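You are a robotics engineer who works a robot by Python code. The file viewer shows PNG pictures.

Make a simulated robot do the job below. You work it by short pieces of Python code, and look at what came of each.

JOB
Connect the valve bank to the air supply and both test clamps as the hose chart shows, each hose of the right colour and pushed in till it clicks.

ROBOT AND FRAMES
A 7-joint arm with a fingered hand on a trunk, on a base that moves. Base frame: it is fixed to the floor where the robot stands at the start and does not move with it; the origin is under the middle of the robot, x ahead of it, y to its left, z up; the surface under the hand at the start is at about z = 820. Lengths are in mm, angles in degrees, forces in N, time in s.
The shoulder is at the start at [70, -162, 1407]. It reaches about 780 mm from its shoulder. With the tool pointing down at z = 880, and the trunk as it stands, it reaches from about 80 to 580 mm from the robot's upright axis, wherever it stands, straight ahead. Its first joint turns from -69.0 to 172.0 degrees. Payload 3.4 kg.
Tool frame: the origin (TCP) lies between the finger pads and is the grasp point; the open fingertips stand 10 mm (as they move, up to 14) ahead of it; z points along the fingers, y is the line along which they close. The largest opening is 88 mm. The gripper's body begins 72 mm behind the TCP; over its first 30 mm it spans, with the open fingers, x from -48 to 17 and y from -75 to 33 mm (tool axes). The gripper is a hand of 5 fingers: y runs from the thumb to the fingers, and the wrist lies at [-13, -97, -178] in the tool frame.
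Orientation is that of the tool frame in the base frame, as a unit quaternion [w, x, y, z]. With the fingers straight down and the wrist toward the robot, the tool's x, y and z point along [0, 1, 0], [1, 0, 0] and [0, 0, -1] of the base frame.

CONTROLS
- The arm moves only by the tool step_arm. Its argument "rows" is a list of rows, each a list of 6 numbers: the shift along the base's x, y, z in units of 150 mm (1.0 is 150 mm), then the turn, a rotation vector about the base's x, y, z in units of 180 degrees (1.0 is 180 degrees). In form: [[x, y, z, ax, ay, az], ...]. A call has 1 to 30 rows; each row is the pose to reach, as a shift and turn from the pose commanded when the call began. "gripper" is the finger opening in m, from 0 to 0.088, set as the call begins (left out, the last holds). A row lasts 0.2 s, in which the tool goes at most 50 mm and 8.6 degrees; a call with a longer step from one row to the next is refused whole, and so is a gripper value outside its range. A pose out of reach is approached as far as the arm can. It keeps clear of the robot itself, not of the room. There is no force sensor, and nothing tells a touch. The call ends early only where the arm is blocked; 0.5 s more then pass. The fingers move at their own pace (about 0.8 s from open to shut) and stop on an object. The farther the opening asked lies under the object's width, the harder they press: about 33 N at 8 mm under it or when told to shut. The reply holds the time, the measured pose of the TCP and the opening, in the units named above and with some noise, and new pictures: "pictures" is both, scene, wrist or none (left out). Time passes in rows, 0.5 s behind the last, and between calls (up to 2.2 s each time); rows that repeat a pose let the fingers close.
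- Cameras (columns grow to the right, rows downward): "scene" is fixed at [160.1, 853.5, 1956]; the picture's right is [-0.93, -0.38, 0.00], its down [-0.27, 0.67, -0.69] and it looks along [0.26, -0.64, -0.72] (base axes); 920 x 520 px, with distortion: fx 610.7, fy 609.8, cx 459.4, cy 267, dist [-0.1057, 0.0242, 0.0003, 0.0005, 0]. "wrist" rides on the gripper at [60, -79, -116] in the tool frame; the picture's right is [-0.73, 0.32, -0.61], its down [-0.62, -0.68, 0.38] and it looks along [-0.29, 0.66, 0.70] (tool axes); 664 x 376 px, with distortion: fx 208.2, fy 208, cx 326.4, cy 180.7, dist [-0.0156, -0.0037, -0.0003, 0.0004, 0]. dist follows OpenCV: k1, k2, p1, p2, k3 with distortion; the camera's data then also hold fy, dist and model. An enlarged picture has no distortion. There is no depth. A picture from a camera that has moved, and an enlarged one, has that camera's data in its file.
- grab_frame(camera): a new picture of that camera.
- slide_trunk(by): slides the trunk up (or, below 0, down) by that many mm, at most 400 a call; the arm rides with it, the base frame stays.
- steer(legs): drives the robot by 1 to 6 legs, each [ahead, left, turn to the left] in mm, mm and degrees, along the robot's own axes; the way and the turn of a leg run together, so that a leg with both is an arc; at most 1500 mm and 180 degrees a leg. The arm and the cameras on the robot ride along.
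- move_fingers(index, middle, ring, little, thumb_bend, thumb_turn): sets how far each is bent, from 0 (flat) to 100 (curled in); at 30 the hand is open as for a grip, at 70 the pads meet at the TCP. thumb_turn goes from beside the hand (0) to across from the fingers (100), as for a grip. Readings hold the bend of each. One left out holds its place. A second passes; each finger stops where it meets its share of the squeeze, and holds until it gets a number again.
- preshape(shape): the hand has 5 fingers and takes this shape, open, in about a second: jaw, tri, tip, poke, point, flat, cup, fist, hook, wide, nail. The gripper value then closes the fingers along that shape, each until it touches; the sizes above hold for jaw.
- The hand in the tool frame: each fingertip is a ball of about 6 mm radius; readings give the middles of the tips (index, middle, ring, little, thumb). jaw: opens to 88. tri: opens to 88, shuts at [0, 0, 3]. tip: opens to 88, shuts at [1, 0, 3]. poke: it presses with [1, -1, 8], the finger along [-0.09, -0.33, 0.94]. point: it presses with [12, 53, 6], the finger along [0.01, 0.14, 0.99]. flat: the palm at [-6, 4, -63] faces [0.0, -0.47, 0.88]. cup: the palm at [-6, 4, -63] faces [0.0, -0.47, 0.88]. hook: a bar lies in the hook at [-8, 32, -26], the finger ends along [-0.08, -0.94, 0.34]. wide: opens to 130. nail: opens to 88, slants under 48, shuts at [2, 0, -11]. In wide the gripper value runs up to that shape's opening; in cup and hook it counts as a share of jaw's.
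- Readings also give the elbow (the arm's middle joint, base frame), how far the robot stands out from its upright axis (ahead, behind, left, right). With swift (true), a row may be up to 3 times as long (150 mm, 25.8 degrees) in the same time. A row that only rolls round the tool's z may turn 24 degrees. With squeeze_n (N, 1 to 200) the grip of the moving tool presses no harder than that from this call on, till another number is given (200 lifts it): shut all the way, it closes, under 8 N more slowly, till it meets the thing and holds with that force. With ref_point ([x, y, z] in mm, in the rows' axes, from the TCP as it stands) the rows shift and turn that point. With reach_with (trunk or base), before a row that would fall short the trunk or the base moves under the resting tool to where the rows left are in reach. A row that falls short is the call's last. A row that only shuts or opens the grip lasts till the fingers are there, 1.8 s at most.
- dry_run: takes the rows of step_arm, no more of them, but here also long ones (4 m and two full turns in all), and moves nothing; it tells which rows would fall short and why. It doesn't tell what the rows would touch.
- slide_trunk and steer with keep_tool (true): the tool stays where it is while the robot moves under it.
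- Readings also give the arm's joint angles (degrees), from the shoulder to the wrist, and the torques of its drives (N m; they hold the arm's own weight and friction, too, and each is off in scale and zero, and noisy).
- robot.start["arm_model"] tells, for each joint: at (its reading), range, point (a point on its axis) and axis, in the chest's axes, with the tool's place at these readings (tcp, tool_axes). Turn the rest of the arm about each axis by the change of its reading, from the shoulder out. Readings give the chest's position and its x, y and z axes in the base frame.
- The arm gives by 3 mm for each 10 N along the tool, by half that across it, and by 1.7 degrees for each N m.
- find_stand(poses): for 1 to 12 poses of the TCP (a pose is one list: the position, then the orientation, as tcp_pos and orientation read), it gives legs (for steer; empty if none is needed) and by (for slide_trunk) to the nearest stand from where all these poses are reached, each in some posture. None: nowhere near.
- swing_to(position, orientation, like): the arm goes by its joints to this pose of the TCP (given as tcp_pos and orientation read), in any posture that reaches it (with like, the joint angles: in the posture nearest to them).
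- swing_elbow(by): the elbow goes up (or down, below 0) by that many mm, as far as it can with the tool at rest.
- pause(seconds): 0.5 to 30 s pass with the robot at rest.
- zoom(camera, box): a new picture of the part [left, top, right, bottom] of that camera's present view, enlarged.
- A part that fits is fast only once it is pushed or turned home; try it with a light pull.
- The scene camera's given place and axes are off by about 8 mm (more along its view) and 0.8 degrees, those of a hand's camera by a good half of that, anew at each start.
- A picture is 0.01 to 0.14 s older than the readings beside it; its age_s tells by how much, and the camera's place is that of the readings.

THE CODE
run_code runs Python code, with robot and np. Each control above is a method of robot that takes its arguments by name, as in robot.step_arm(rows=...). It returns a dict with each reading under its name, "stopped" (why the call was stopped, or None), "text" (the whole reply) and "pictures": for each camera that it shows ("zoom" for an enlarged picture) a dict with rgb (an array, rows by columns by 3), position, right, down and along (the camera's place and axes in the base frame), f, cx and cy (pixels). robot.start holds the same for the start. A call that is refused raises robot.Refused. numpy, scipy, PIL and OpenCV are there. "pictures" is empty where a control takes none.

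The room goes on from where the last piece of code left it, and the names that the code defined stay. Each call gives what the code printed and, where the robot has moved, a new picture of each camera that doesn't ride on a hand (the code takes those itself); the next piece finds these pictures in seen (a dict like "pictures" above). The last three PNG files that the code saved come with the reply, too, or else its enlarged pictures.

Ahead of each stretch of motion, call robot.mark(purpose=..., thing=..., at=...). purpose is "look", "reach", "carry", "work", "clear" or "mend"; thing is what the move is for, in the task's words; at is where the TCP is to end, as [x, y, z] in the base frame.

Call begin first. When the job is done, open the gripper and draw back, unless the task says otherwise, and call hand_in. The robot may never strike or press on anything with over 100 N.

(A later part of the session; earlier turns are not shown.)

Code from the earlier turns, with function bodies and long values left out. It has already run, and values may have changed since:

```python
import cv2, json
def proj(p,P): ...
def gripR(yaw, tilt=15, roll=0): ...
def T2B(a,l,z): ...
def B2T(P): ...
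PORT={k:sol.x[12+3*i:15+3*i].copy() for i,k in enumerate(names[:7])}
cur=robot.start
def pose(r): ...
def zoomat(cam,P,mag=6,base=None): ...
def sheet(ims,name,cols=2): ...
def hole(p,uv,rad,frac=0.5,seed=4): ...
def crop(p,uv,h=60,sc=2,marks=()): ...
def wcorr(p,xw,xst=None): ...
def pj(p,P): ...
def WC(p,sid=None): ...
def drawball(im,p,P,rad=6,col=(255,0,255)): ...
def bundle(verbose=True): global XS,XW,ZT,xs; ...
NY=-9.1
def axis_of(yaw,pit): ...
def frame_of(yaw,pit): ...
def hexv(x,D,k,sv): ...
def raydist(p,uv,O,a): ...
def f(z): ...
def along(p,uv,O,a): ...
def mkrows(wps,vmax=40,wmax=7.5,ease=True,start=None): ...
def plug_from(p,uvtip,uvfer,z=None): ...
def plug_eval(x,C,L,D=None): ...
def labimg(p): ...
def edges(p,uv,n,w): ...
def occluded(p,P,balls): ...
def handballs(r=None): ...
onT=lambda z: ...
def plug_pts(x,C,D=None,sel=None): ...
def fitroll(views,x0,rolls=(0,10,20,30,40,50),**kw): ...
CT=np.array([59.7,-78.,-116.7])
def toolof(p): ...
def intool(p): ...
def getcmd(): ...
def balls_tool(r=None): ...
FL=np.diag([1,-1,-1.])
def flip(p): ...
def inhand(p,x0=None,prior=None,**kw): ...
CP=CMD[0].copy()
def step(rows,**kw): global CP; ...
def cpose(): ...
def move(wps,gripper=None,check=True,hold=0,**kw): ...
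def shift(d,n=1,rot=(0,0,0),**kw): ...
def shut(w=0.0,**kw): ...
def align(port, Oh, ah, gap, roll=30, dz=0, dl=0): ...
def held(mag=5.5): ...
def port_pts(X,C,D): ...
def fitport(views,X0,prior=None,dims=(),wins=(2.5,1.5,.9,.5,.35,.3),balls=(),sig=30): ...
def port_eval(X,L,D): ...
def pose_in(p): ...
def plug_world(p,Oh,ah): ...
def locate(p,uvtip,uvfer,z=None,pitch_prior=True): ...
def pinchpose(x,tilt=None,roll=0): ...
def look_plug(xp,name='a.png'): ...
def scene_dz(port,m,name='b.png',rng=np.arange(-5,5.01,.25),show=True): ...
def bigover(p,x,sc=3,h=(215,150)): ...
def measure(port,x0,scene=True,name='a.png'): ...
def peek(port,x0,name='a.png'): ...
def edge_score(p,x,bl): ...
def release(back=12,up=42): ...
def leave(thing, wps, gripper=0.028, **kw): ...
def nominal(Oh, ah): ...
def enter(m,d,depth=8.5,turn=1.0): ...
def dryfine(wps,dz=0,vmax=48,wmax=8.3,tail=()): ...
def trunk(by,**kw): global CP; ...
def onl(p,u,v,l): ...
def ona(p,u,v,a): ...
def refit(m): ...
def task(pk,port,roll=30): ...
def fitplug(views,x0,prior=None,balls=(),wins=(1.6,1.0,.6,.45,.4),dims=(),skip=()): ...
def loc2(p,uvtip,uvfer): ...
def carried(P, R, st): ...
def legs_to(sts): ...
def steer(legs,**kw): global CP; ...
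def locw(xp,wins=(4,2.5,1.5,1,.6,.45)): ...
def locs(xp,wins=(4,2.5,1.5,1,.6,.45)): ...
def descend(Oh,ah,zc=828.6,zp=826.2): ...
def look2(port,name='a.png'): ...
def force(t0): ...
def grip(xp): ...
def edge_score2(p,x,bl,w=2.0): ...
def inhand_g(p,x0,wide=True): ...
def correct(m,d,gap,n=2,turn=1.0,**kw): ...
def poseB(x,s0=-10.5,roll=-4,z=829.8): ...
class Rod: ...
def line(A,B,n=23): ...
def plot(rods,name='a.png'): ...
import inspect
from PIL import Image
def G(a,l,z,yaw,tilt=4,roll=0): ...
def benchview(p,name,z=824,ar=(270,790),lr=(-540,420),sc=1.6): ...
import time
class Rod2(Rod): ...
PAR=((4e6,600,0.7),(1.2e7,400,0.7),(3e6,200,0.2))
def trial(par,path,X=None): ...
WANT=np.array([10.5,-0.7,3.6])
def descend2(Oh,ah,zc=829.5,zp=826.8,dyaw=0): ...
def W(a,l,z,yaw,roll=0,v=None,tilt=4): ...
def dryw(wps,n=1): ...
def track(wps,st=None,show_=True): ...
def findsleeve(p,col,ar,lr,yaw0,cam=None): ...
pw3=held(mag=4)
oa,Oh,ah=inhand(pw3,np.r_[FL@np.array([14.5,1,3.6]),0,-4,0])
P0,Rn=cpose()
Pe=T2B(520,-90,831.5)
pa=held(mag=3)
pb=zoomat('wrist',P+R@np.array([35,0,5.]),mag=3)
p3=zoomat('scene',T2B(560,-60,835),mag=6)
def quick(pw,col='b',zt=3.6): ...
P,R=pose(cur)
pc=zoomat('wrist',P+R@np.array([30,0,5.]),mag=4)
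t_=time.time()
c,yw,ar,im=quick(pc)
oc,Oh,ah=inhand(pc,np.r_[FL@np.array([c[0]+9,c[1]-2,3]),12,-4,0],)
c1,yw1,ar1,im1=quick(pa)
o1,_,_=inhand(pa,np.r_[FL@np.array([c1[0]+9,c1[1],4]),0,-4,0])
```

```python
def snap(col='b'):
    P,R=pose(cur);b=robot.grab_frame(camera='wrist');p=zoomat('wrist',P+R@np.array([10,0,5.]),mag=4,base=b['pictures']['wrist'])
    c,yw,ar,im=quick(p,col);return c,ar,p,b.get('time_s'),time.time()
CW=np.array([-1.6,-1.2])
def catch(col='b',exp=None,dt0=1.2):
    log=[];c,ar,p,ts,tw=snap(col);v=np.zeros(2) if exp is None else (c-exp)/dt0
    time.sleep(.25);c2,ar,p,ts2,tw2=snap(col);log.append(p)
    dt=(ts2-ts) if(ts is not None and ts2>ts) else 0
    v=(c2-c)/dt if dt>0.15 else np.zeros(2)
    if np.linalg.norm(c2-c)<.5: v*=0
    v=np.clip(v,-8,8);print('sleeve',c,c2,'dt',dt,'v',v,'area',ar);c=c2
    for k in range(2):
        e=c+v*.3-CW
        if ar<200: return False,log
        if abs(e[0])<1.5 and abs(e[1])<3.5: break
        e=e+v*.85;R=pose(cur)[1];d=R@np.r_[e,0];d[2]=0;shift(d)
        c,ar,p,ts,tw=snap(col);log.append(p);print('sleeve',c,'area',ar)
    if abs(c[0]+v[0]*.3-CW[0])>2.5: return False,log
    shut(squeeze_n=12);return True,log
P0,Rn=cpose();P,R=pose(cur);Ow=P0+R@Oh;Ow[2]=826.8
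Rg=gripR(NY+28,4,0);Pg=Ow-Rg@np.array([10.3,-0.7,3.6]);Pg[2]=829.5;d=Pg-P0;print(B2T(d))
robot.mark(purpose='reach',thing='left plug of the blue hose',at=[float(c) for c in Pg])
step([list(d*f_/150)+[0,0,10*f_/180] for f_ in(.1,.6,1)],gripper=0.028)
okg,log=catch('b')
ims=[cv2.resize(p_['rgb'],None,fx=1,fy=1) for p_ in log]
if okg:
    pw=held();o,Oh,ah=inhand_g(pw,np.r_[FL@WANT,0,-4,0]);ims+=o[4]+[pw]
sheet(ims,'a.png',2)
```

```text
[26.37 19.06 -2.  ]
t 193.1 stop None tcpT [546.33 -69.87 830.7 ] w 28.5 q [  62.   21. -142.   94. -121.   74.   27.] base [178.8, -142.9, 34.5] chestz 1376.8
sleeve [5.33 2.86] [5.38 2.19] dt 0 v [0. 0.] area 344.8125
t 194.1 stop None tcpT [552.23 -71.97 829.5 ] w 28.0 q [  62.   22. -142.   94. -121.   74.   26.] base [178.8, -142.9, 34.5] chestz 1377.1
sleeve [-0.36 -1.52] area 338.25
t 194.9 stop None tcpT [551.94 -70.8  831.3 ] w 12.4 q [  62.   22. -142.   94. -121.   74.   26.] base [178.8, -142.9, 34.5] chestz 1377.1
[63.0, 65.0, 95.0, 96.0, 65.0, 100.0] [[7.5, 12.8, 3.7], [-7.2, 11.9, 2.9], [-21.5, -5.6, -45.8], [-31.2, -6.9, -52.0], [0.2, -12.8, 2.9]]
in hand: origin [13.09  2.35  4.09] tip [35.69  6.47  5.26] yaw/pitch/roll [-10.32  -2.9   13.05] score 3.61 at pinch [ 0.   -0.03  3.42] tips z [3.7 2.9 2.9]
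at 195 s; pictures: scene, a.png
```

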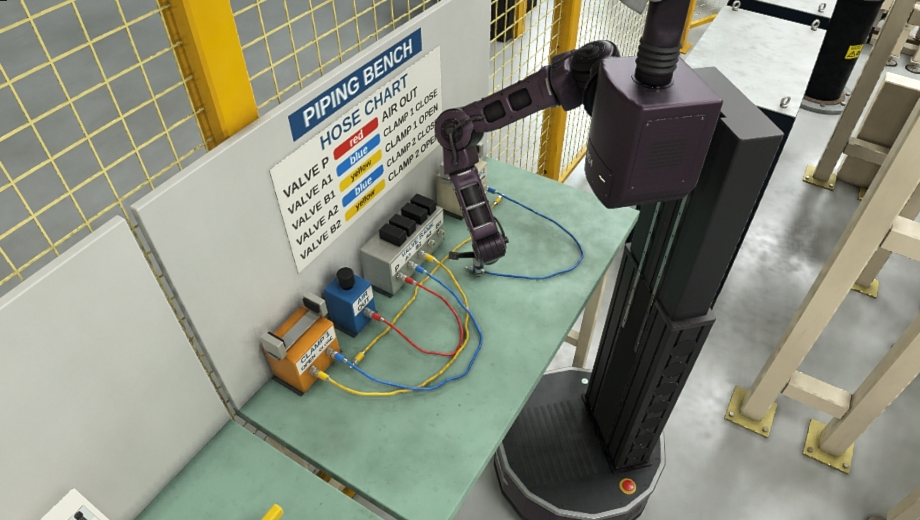

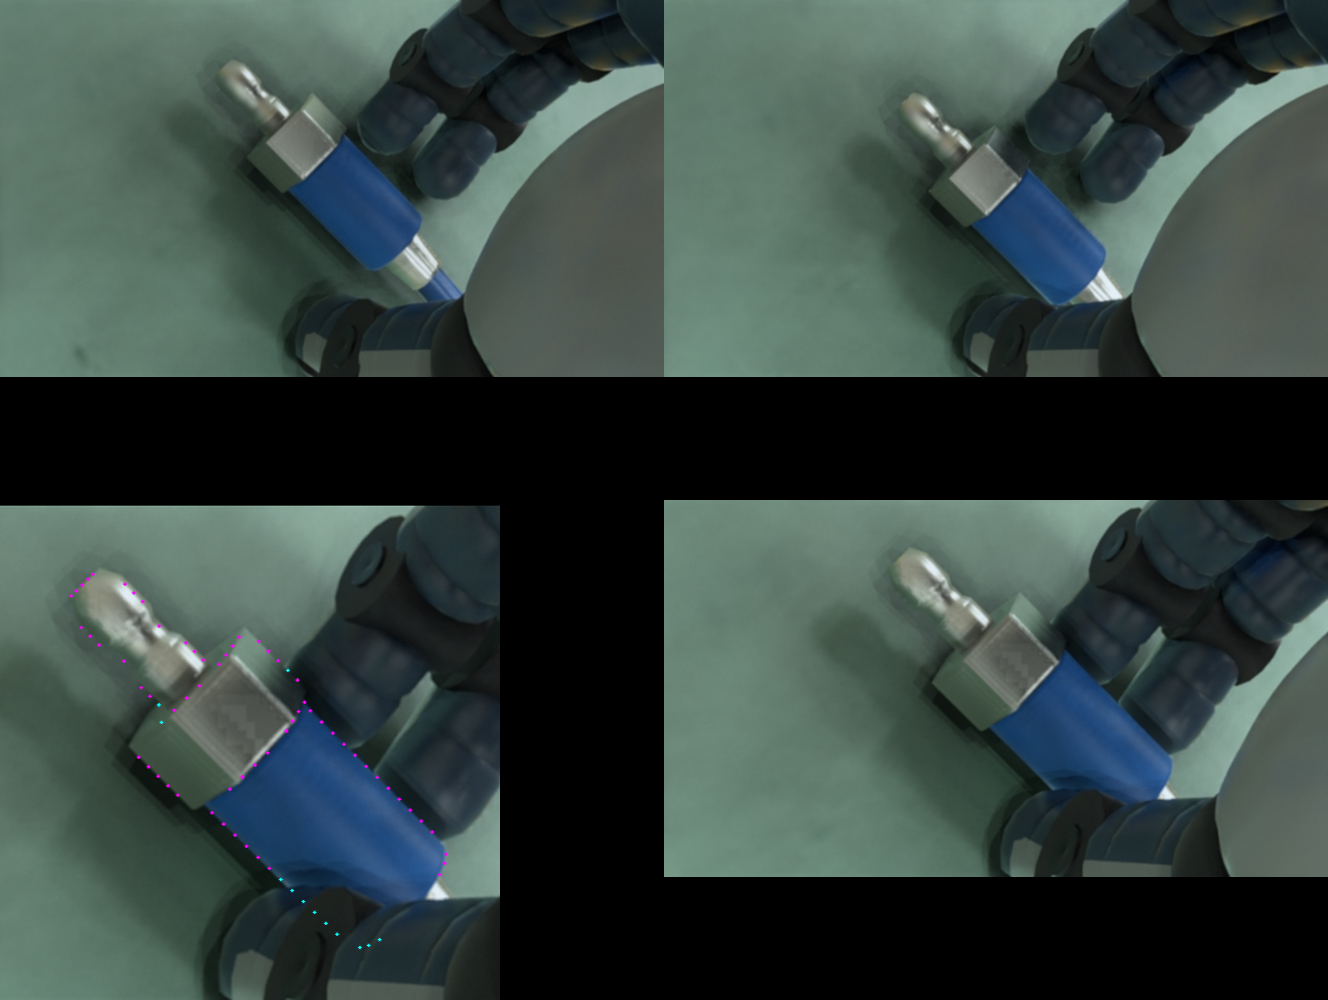

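```python
robot.mark(purpose='carry',thing='left plug of the blue hose to VALVE A2',at=[float(c) for c in PORT['A2']-T2B(42,0,0)])
step([[0,0,1.2/150,0,0,0]]*2,gripper=0.0);print(cur['fingertips'])
pw=held();o,Oh,ah=inhand_g(pw,o[0]);sheet(o[4]+[pw],'a.png',2)
```

```text
t 195.9 stop None tcpT [554.27 -69.51 830.5 ] w 9.9 q [  62.   22. -142.   94. -121.   74.   26.] base [178.8, -142.9, 34.5] chestz 1378.0
[[7.8, 12.1, 3.4], [-8.6, 9.3, 2.9], [-20.3, -6.7, -50.0], [-30.0, -7.4, -54.8], [-0.2, -10.5, 2.1]]
in hand: origin [13.18  2.33  3.57] tip [35.9   5.6   5.05] yaw/pitch/roll [ -8.2   -3.7  -17.11] score 3.45 at pinch [0.   0.43 2.71] tips z [3.4 2.9 2.1]
at 196 s; pictures: scene, a.png
```

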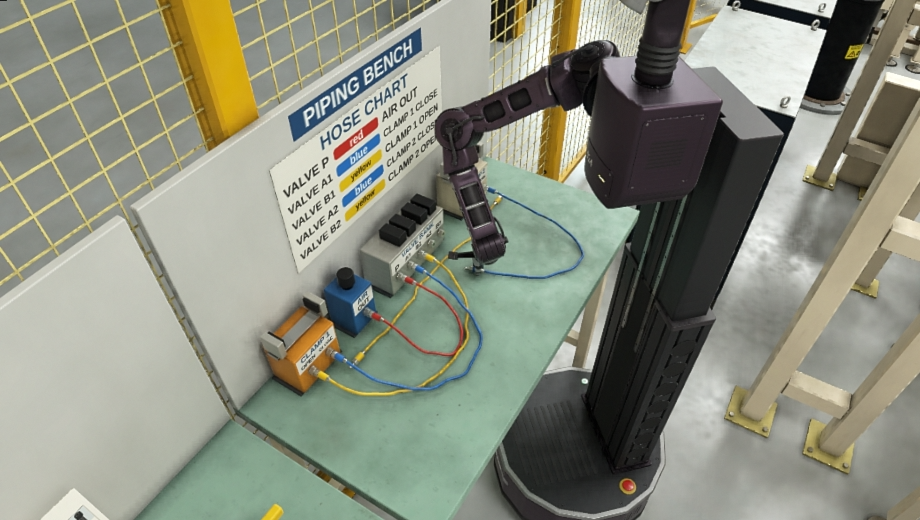

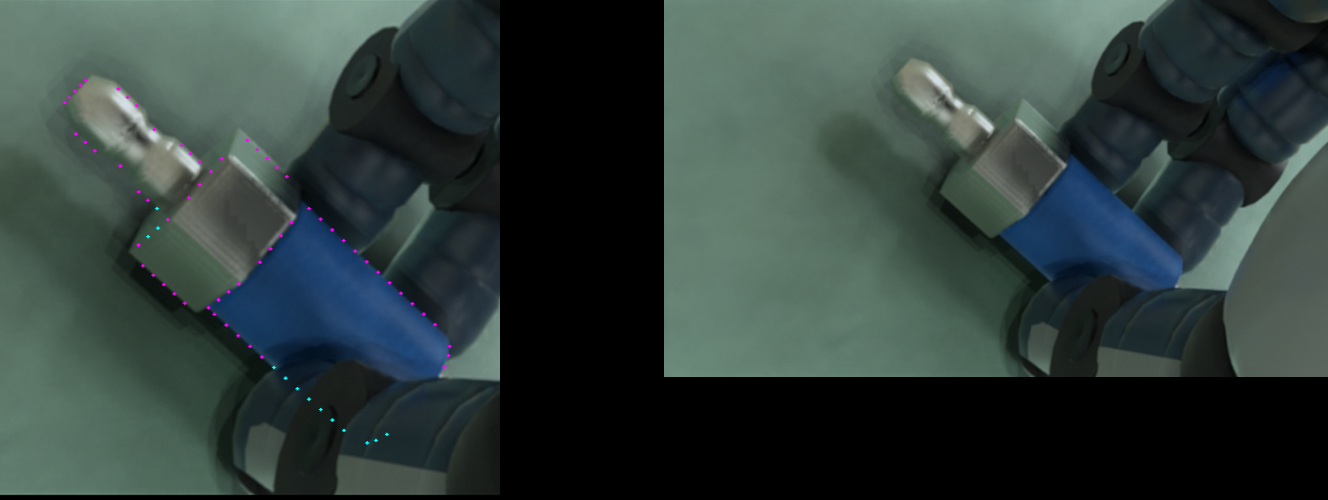

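```python
P0,Rn=cpose();Pa,Ra=align('A2',Oh,FL@axis_of(-7,-3.2),9,roll=20,dl=-1,dz=-1);print(B2T(Pa),B2T(Pa+Ra@CT))
wps=[(P0+[0,0,20],Rn,13),(Pa+T2B(-26,-3,0),Ra,26),(Pa,Ra,14)]
r=move(wps)
if r: m=measure('A2',o[0]);m=refit(m)
```

```text
[627.73 -51.75 877.39] [ 670.88  -13.93 1018.73]
t 198.0 stop None tcpT [628.78 -51.6  878.1 ] w 9.5 q [  66.   47. -124.  100. -123.   64.   21.] base [178.8, -142.9, 34.5] chestz 1377.7
  rows 8 err [1.05 0.15 0.71] [-0.17  0.08  0.23]
in hand: origin [12.7   2.05  3.52] tip [35.51  4.87  4.41] yaw/pitch/roll [ -7.05  -2.22 -19.83] score 3.48 at pinch [0.   0.48 3.03] tips z [2.3 2.9 2.1]
wrist: port [672.61 -49.04 874.71] cost 8.3 | tip-port [-8.14  0.21  0.9 ] known height [-8.14  0.01  0.09] yaw,pitch [-0.18  0.78]
scene: tip nearer to the wrist camera by 0.25 -> tip-port [-8.14  0.07  0.34] score 2.92 1.98
refit [12.73  2.09  3.56] [ -6.58  -1.67 -19.62] cost 6.5 at pinch [0.   0.62 3.18] tip-port [-8.1   0.09  0.32] yaw,pitch [0.07 1.45]
at 198 s; pictures: scene, a.png
```

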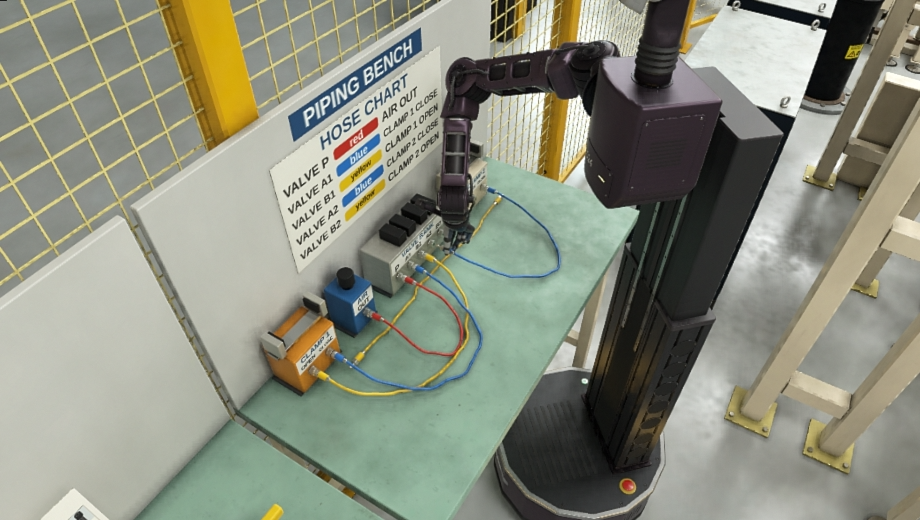

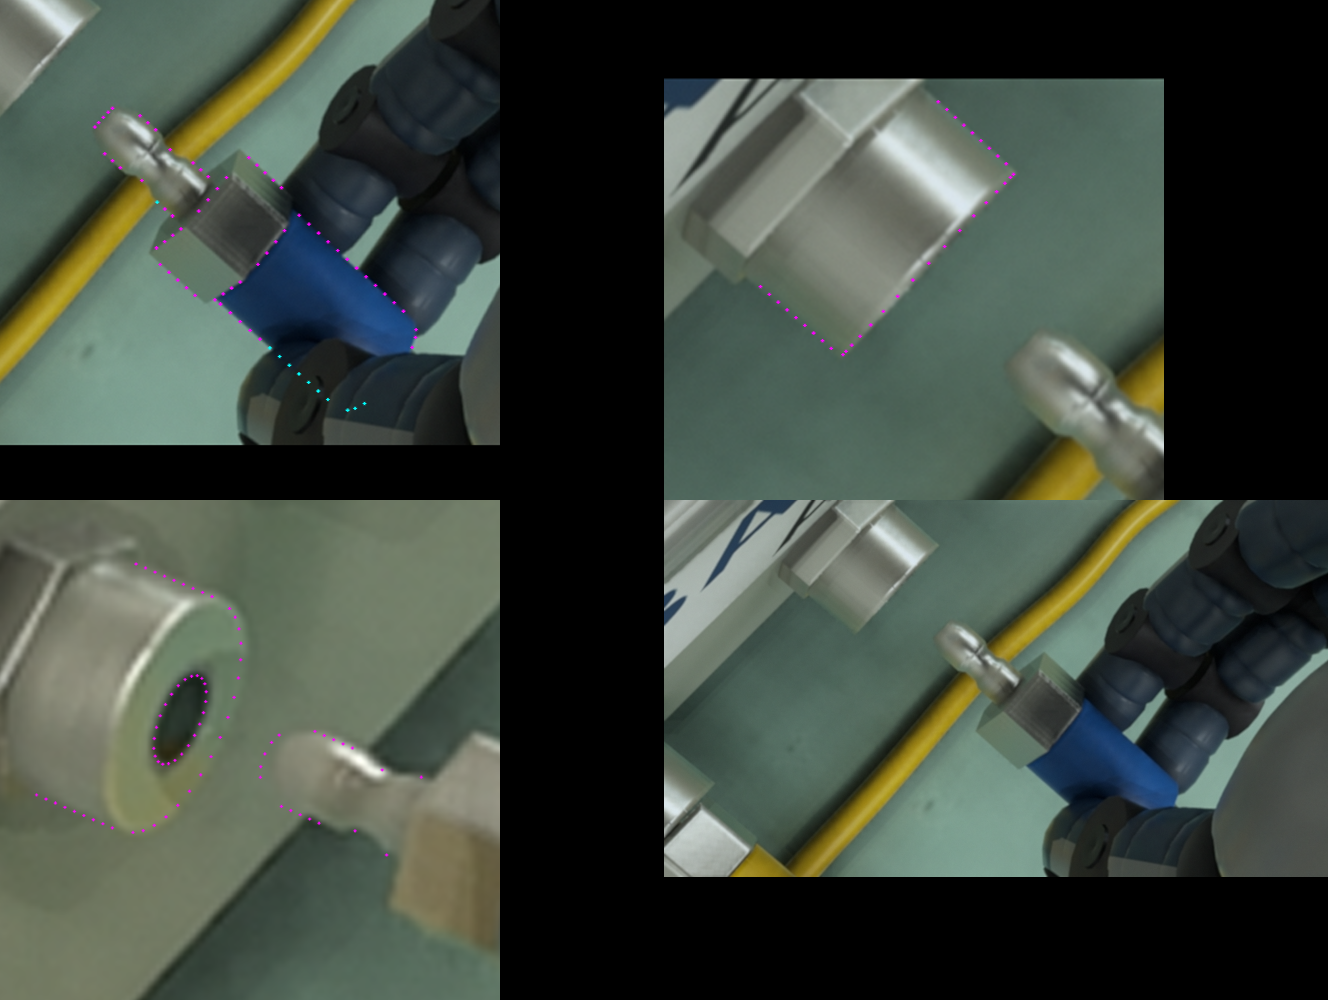

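```python
robot.mark(purpose='work',thing='blue plug into VALVE A2',at=[float(c) for c in CP+T2B(24,0,0)])
T0q=np.array(cur['joint torques'])
step([list(T2B(k,-0.1,-0.2)/150)+[0,0,0] for k in(4.5,8.5,12,15.3)])
look2('A2');force(T0q)
```

```text
t 199.1 stop None tcpT [641.97 -53.04 876.4 ] w 9.5 q [  66.   47. -123.   98. -122.   63.   18.] base [178.8, -142.9, 34.5] chestz 1377.0
[[7.6, 12.4, 2.3], [-8.6, 9.3, 2.9], [-0.6, -10.1, 1.7]] [10.62, 4.17, 3.52, 0.37, -0.4, 0.4, -0.06] cmd [643.03 -51.85 877.19] cam [642.5  -51.31 876.74]
force on the work (a,l,z) [3.4 0.4 0.3]
at 199 s; pictures: scene, a.png
```

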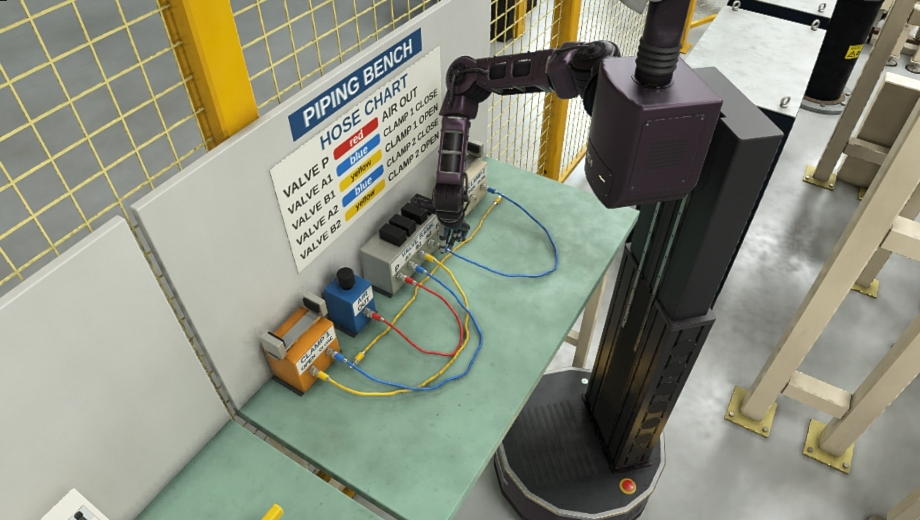

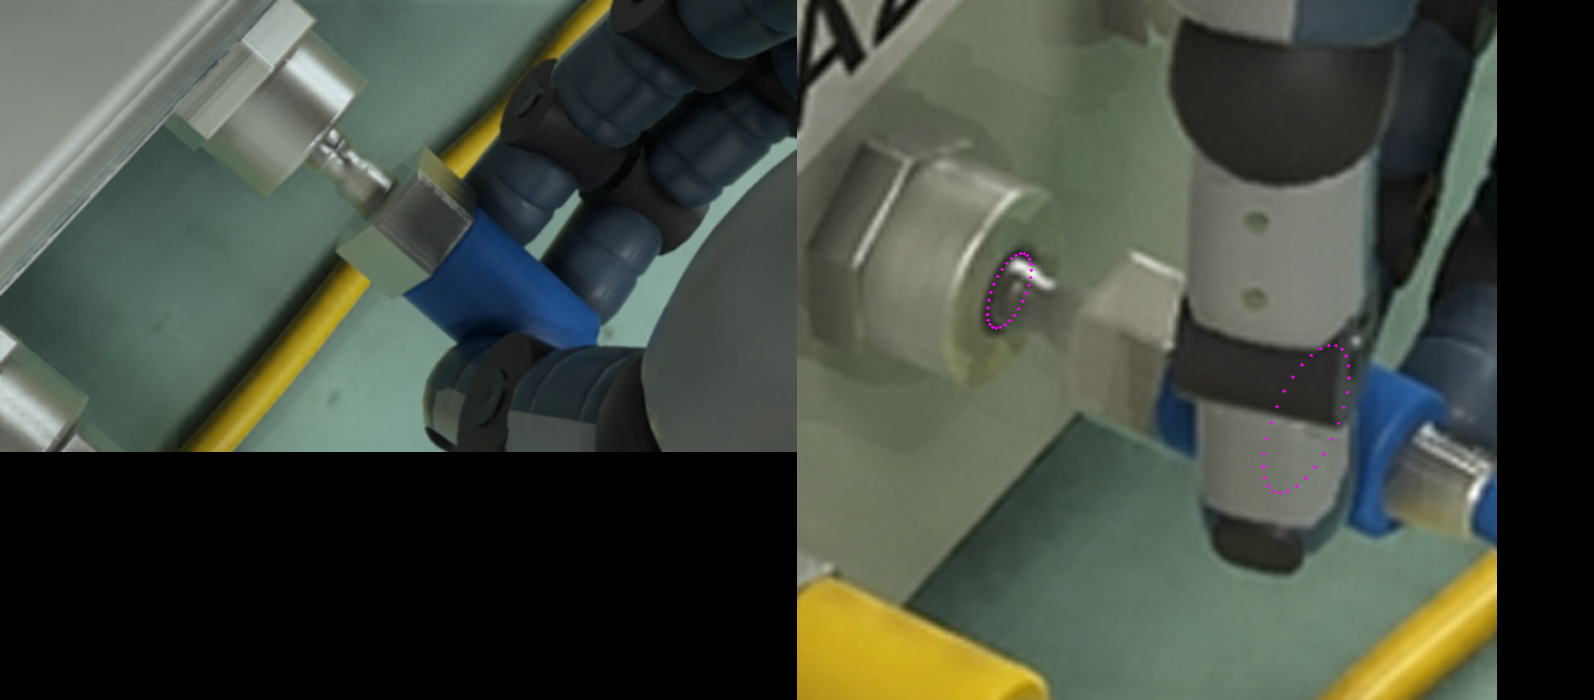

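```python
shift(T2B(19,0,0),5,squeeze_n=27,gripper=0.0)
look2('A2');force(T0q)
pwA=robot.grab_frame(camera='wrist')['pictures']['wrist'];Image.fromarray(zoomat('wrist',PORT['B2']+T2B(-15,15,0),mag=2.5,base=pwA)['rgb']).resize((1328,752),Image.BICUBIC).save('b.png')
```

```text
t 200.5 stop None tcpT [651.73 -53.9  876.6 ] w 6.9 q [  66.   48. -123.   95. -119.   62.   14.] base [178.6, -142.8, 34.6] chestz 1376.6
[[7.6, 10.5, 2.2], [-9.8, 9.2, 1.4], [-2.5, -9.2, 1.4]] [17.17, 6.57, 5.41, -4.82, -3.19, 0.99, 0.32] cmd [662.03 -51.85 877.19] cam [654.17 -52.25 876.2 ]
force on the work (a,l,z) [18.3  2.8  1.6]
at 200 s; pictures: scene, a.png, b.png
```

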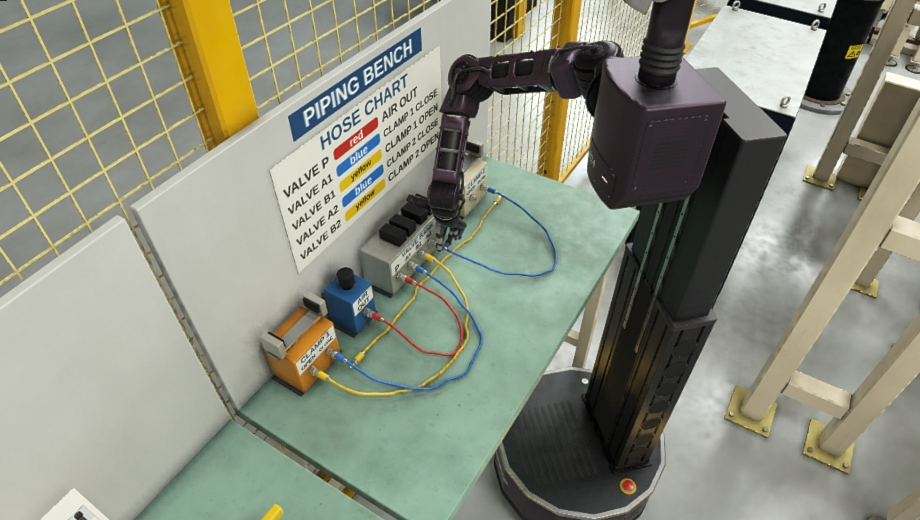

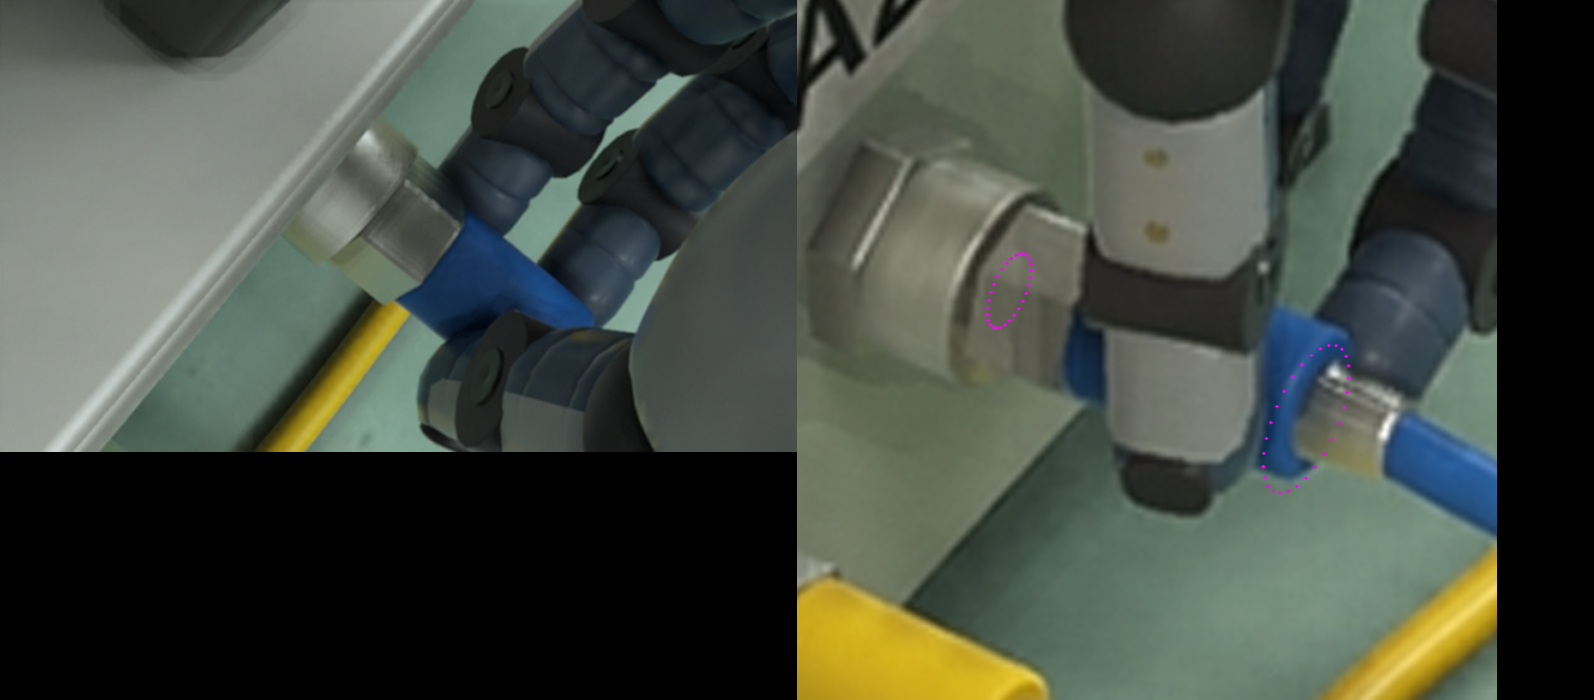

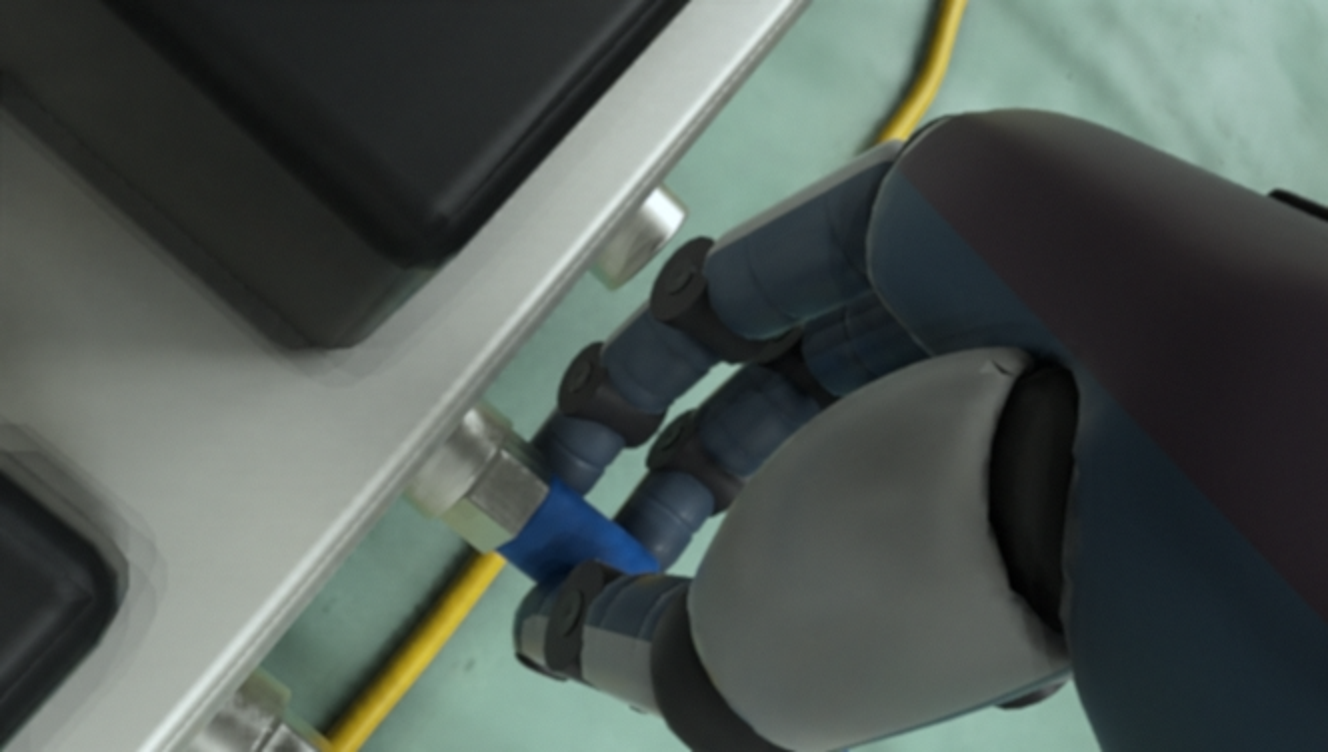

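```python
shift(T2B(-17,0,0),3)
look2('A2');force(T0q)
benchview(zoomat('scene',T2B(530,-140,830),mag=1.8),'b.png',lr=(-560,420),sc=1.6);
pwB=robot.grab_frame(camera='wrist')['pictures']['wrist'];Image.fromarray(pwB['rgb']).resize((1328,752),Image.BICUBIC).save('c.png')
```

```text
t 201.4 stop None tcpT [648.58 -52.58 877.3 ] w 6.2 q [  66.   47. -123.   97. -122.   63.   17.] base [179.1, -142.9, 34.5] chestz 1376.8
[[10.8, 9.9, 2.6], [-8.1, 8.7, 3.3], [0.8, -10.3, 1.9]] [8.12, 1.16, 3.63, 2.91, 0.1, -0.29, -0.2] cmd [645.03 -51.85 877.19] cam [650.29 -51.88 876.27]
force on the work (a,l,z) [-2.5  2.3 -1.1]
at 201 s; pictures: scene, a.png, b.png, c.png
```

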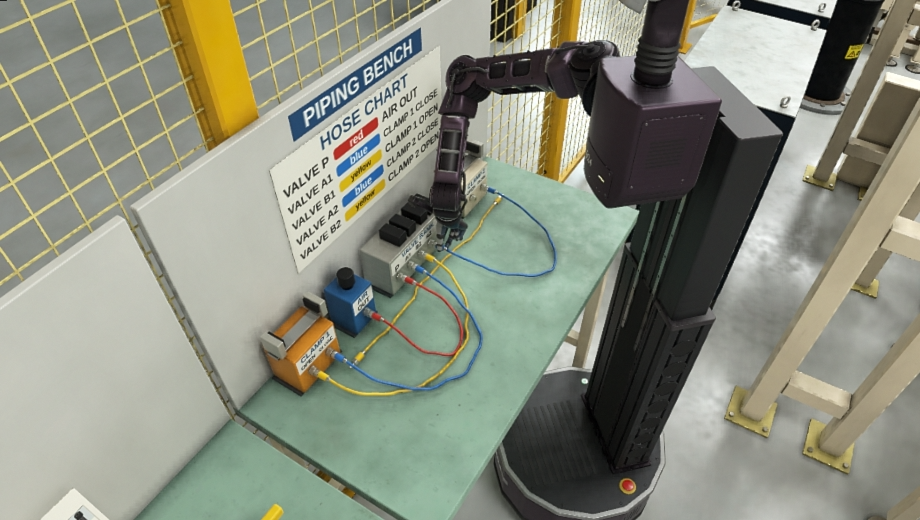

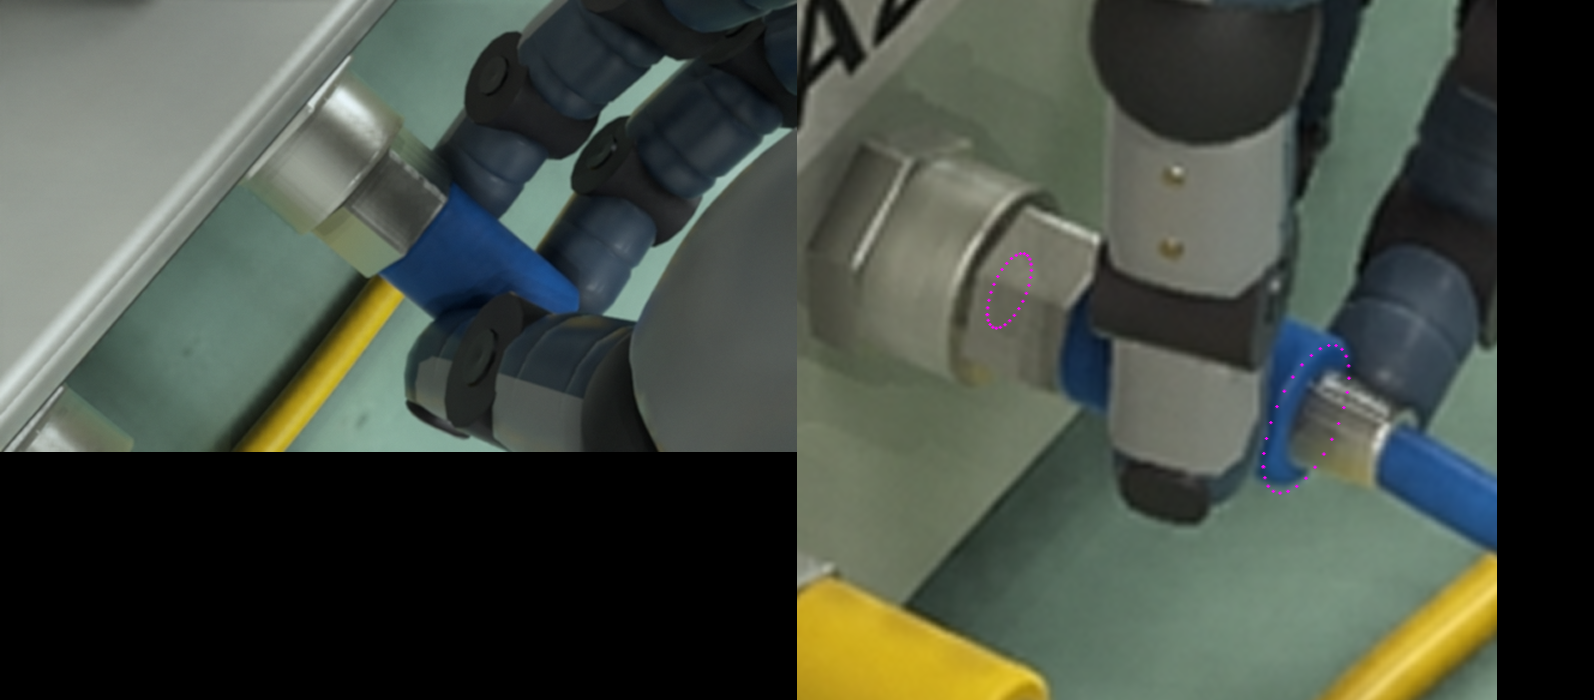

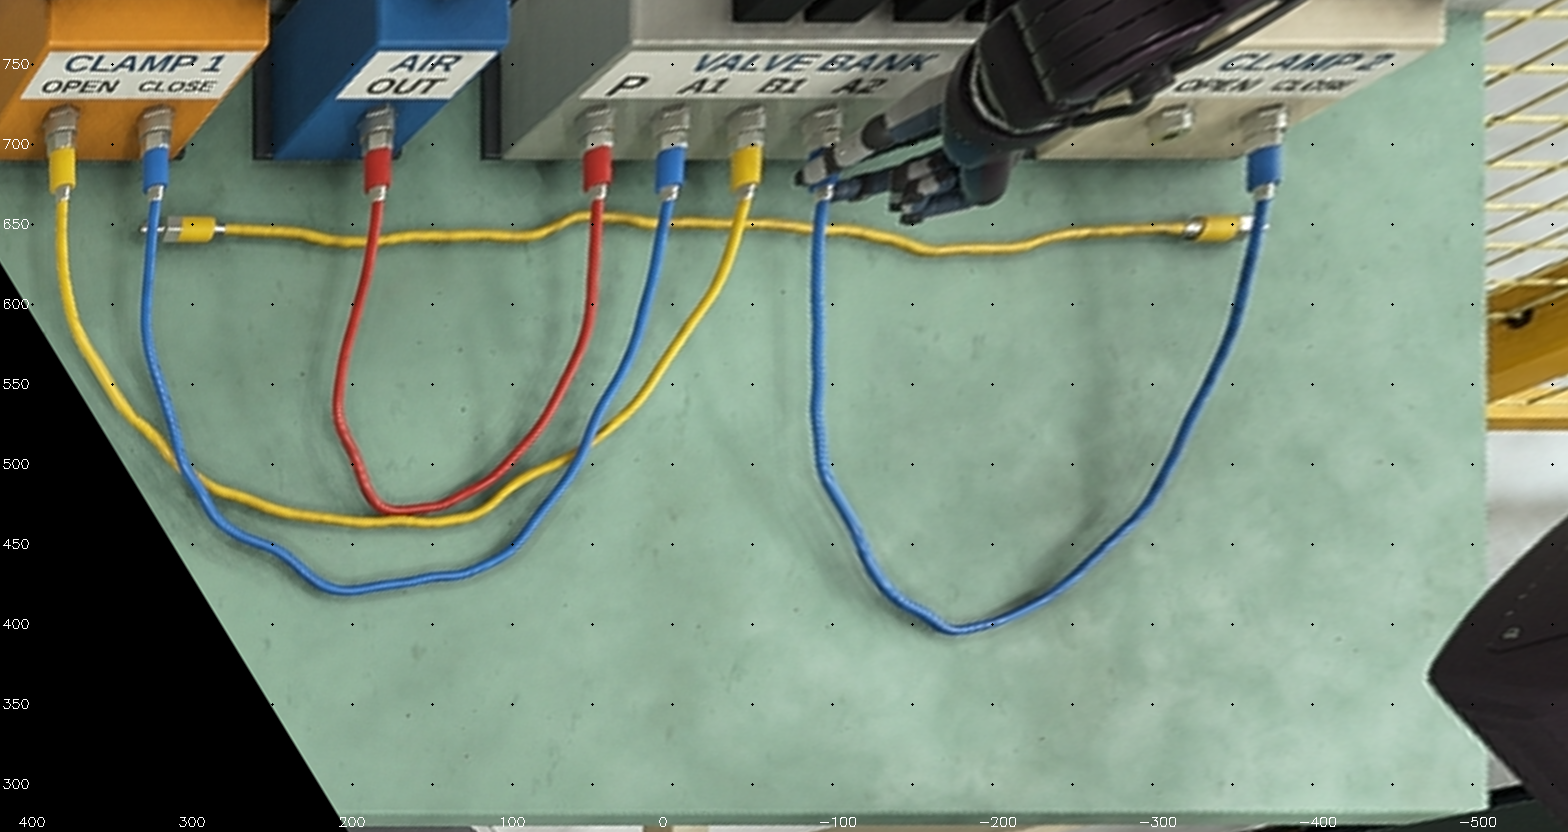

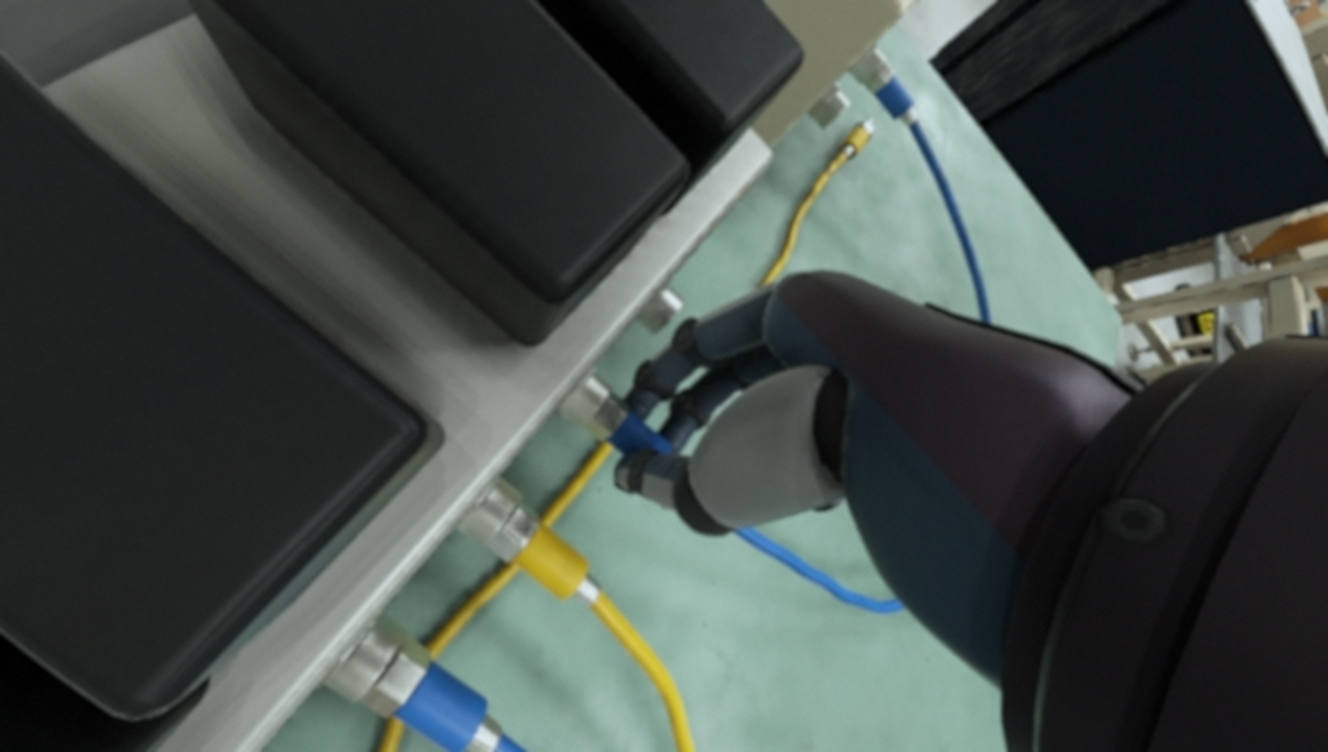

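```python
shift(T2B(-3,0,0),1)
look2('A2','b.png');force(T0q)
BL=np.array([(634,-50),(560,-55),(490,-72),(425,-120),(397,-175),(415,-225),(465,-275),(540,-305),(634,-313)])
def plot2(rods,name='a.png'): plot([[(np.c_[BL,np.zeros(len(BL))],(0,0,255))]+g for g in rods],name)
par=PAR[0];gs=[];YS={}
for k,path in enumerate(([(660,-185),(470,-185)],[(660,-185),(560,-160),(470,-130)],[(665,-150),(450,-170)],[(660,-185),(600,-150),(520,-110),(470,-130)],[(660,-215),(560,-180),(480,-125)],[(665,-150),(560,-130),(440,-170)])):
    r=Rod2(line((647,315,0),(645,-348,0)),EI=par[0],wp=par[1],mu=par[2]);r.sweep(path);X1=r.X.copy();r.relax();YS[k]=(r.X.copy(),r.N.copy())
    print(k,path,r.end(0),r.end(1));gs.append([(X1,(255,240,150)),(r.X.copy(),(200,160,0))])
plot2(gs)
```

```text
t 202.0 stop None tcpT [645.36 -52.09 878.1 ] w 4.4 q [  66.   47. -123.   98. -122.   63.   18.] base [178.9, -142.9, 34.5] chestz 1376.8
[[15.2, 12.5, 2.6], [-6.7, 8.8, 2.8], [4.3, -8.5, 2.7]] [7.51, 0.97, 3.41, 3.55, 0.54, -0.4, -0.35] cmd [642.03 -51.85 877.19] cam [645.61 -50.4  876.9 ]
force on the work (a,l,z) [-4.5  1.9 -0.8]
0 [(660, -185), (470, -185)] [645. 280.  -1.  72.] [ 537. -288.   -1.  -48.]
1 [(660, -185), (560, -160), (470, -130)] [645. 282.  -1.  68.] [ 565. -271.   -1.  -42.]
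2 [(665, -150), (450, -170)] [642. 270.  -1.  68.] [ 533. -278.   -1.  -40.]
3 [(660, -185), (600, -150), (520, -110), (470, -130)] [640. 270.  -1.  64.] [ 583. -274.   -1.  -37.]
4 [(660, -215), (560, -180), (480, -125)] [643. 278.  -1.  67.] [ 579. -282.   -1.  -44.]
5 [(665, -150), (560, -130), (440, -170)] [642. 272.  -1.  66.] [ 522. -272.   -1.  -40.]
at 202 s; pictures: scene, b.png, a.png
```

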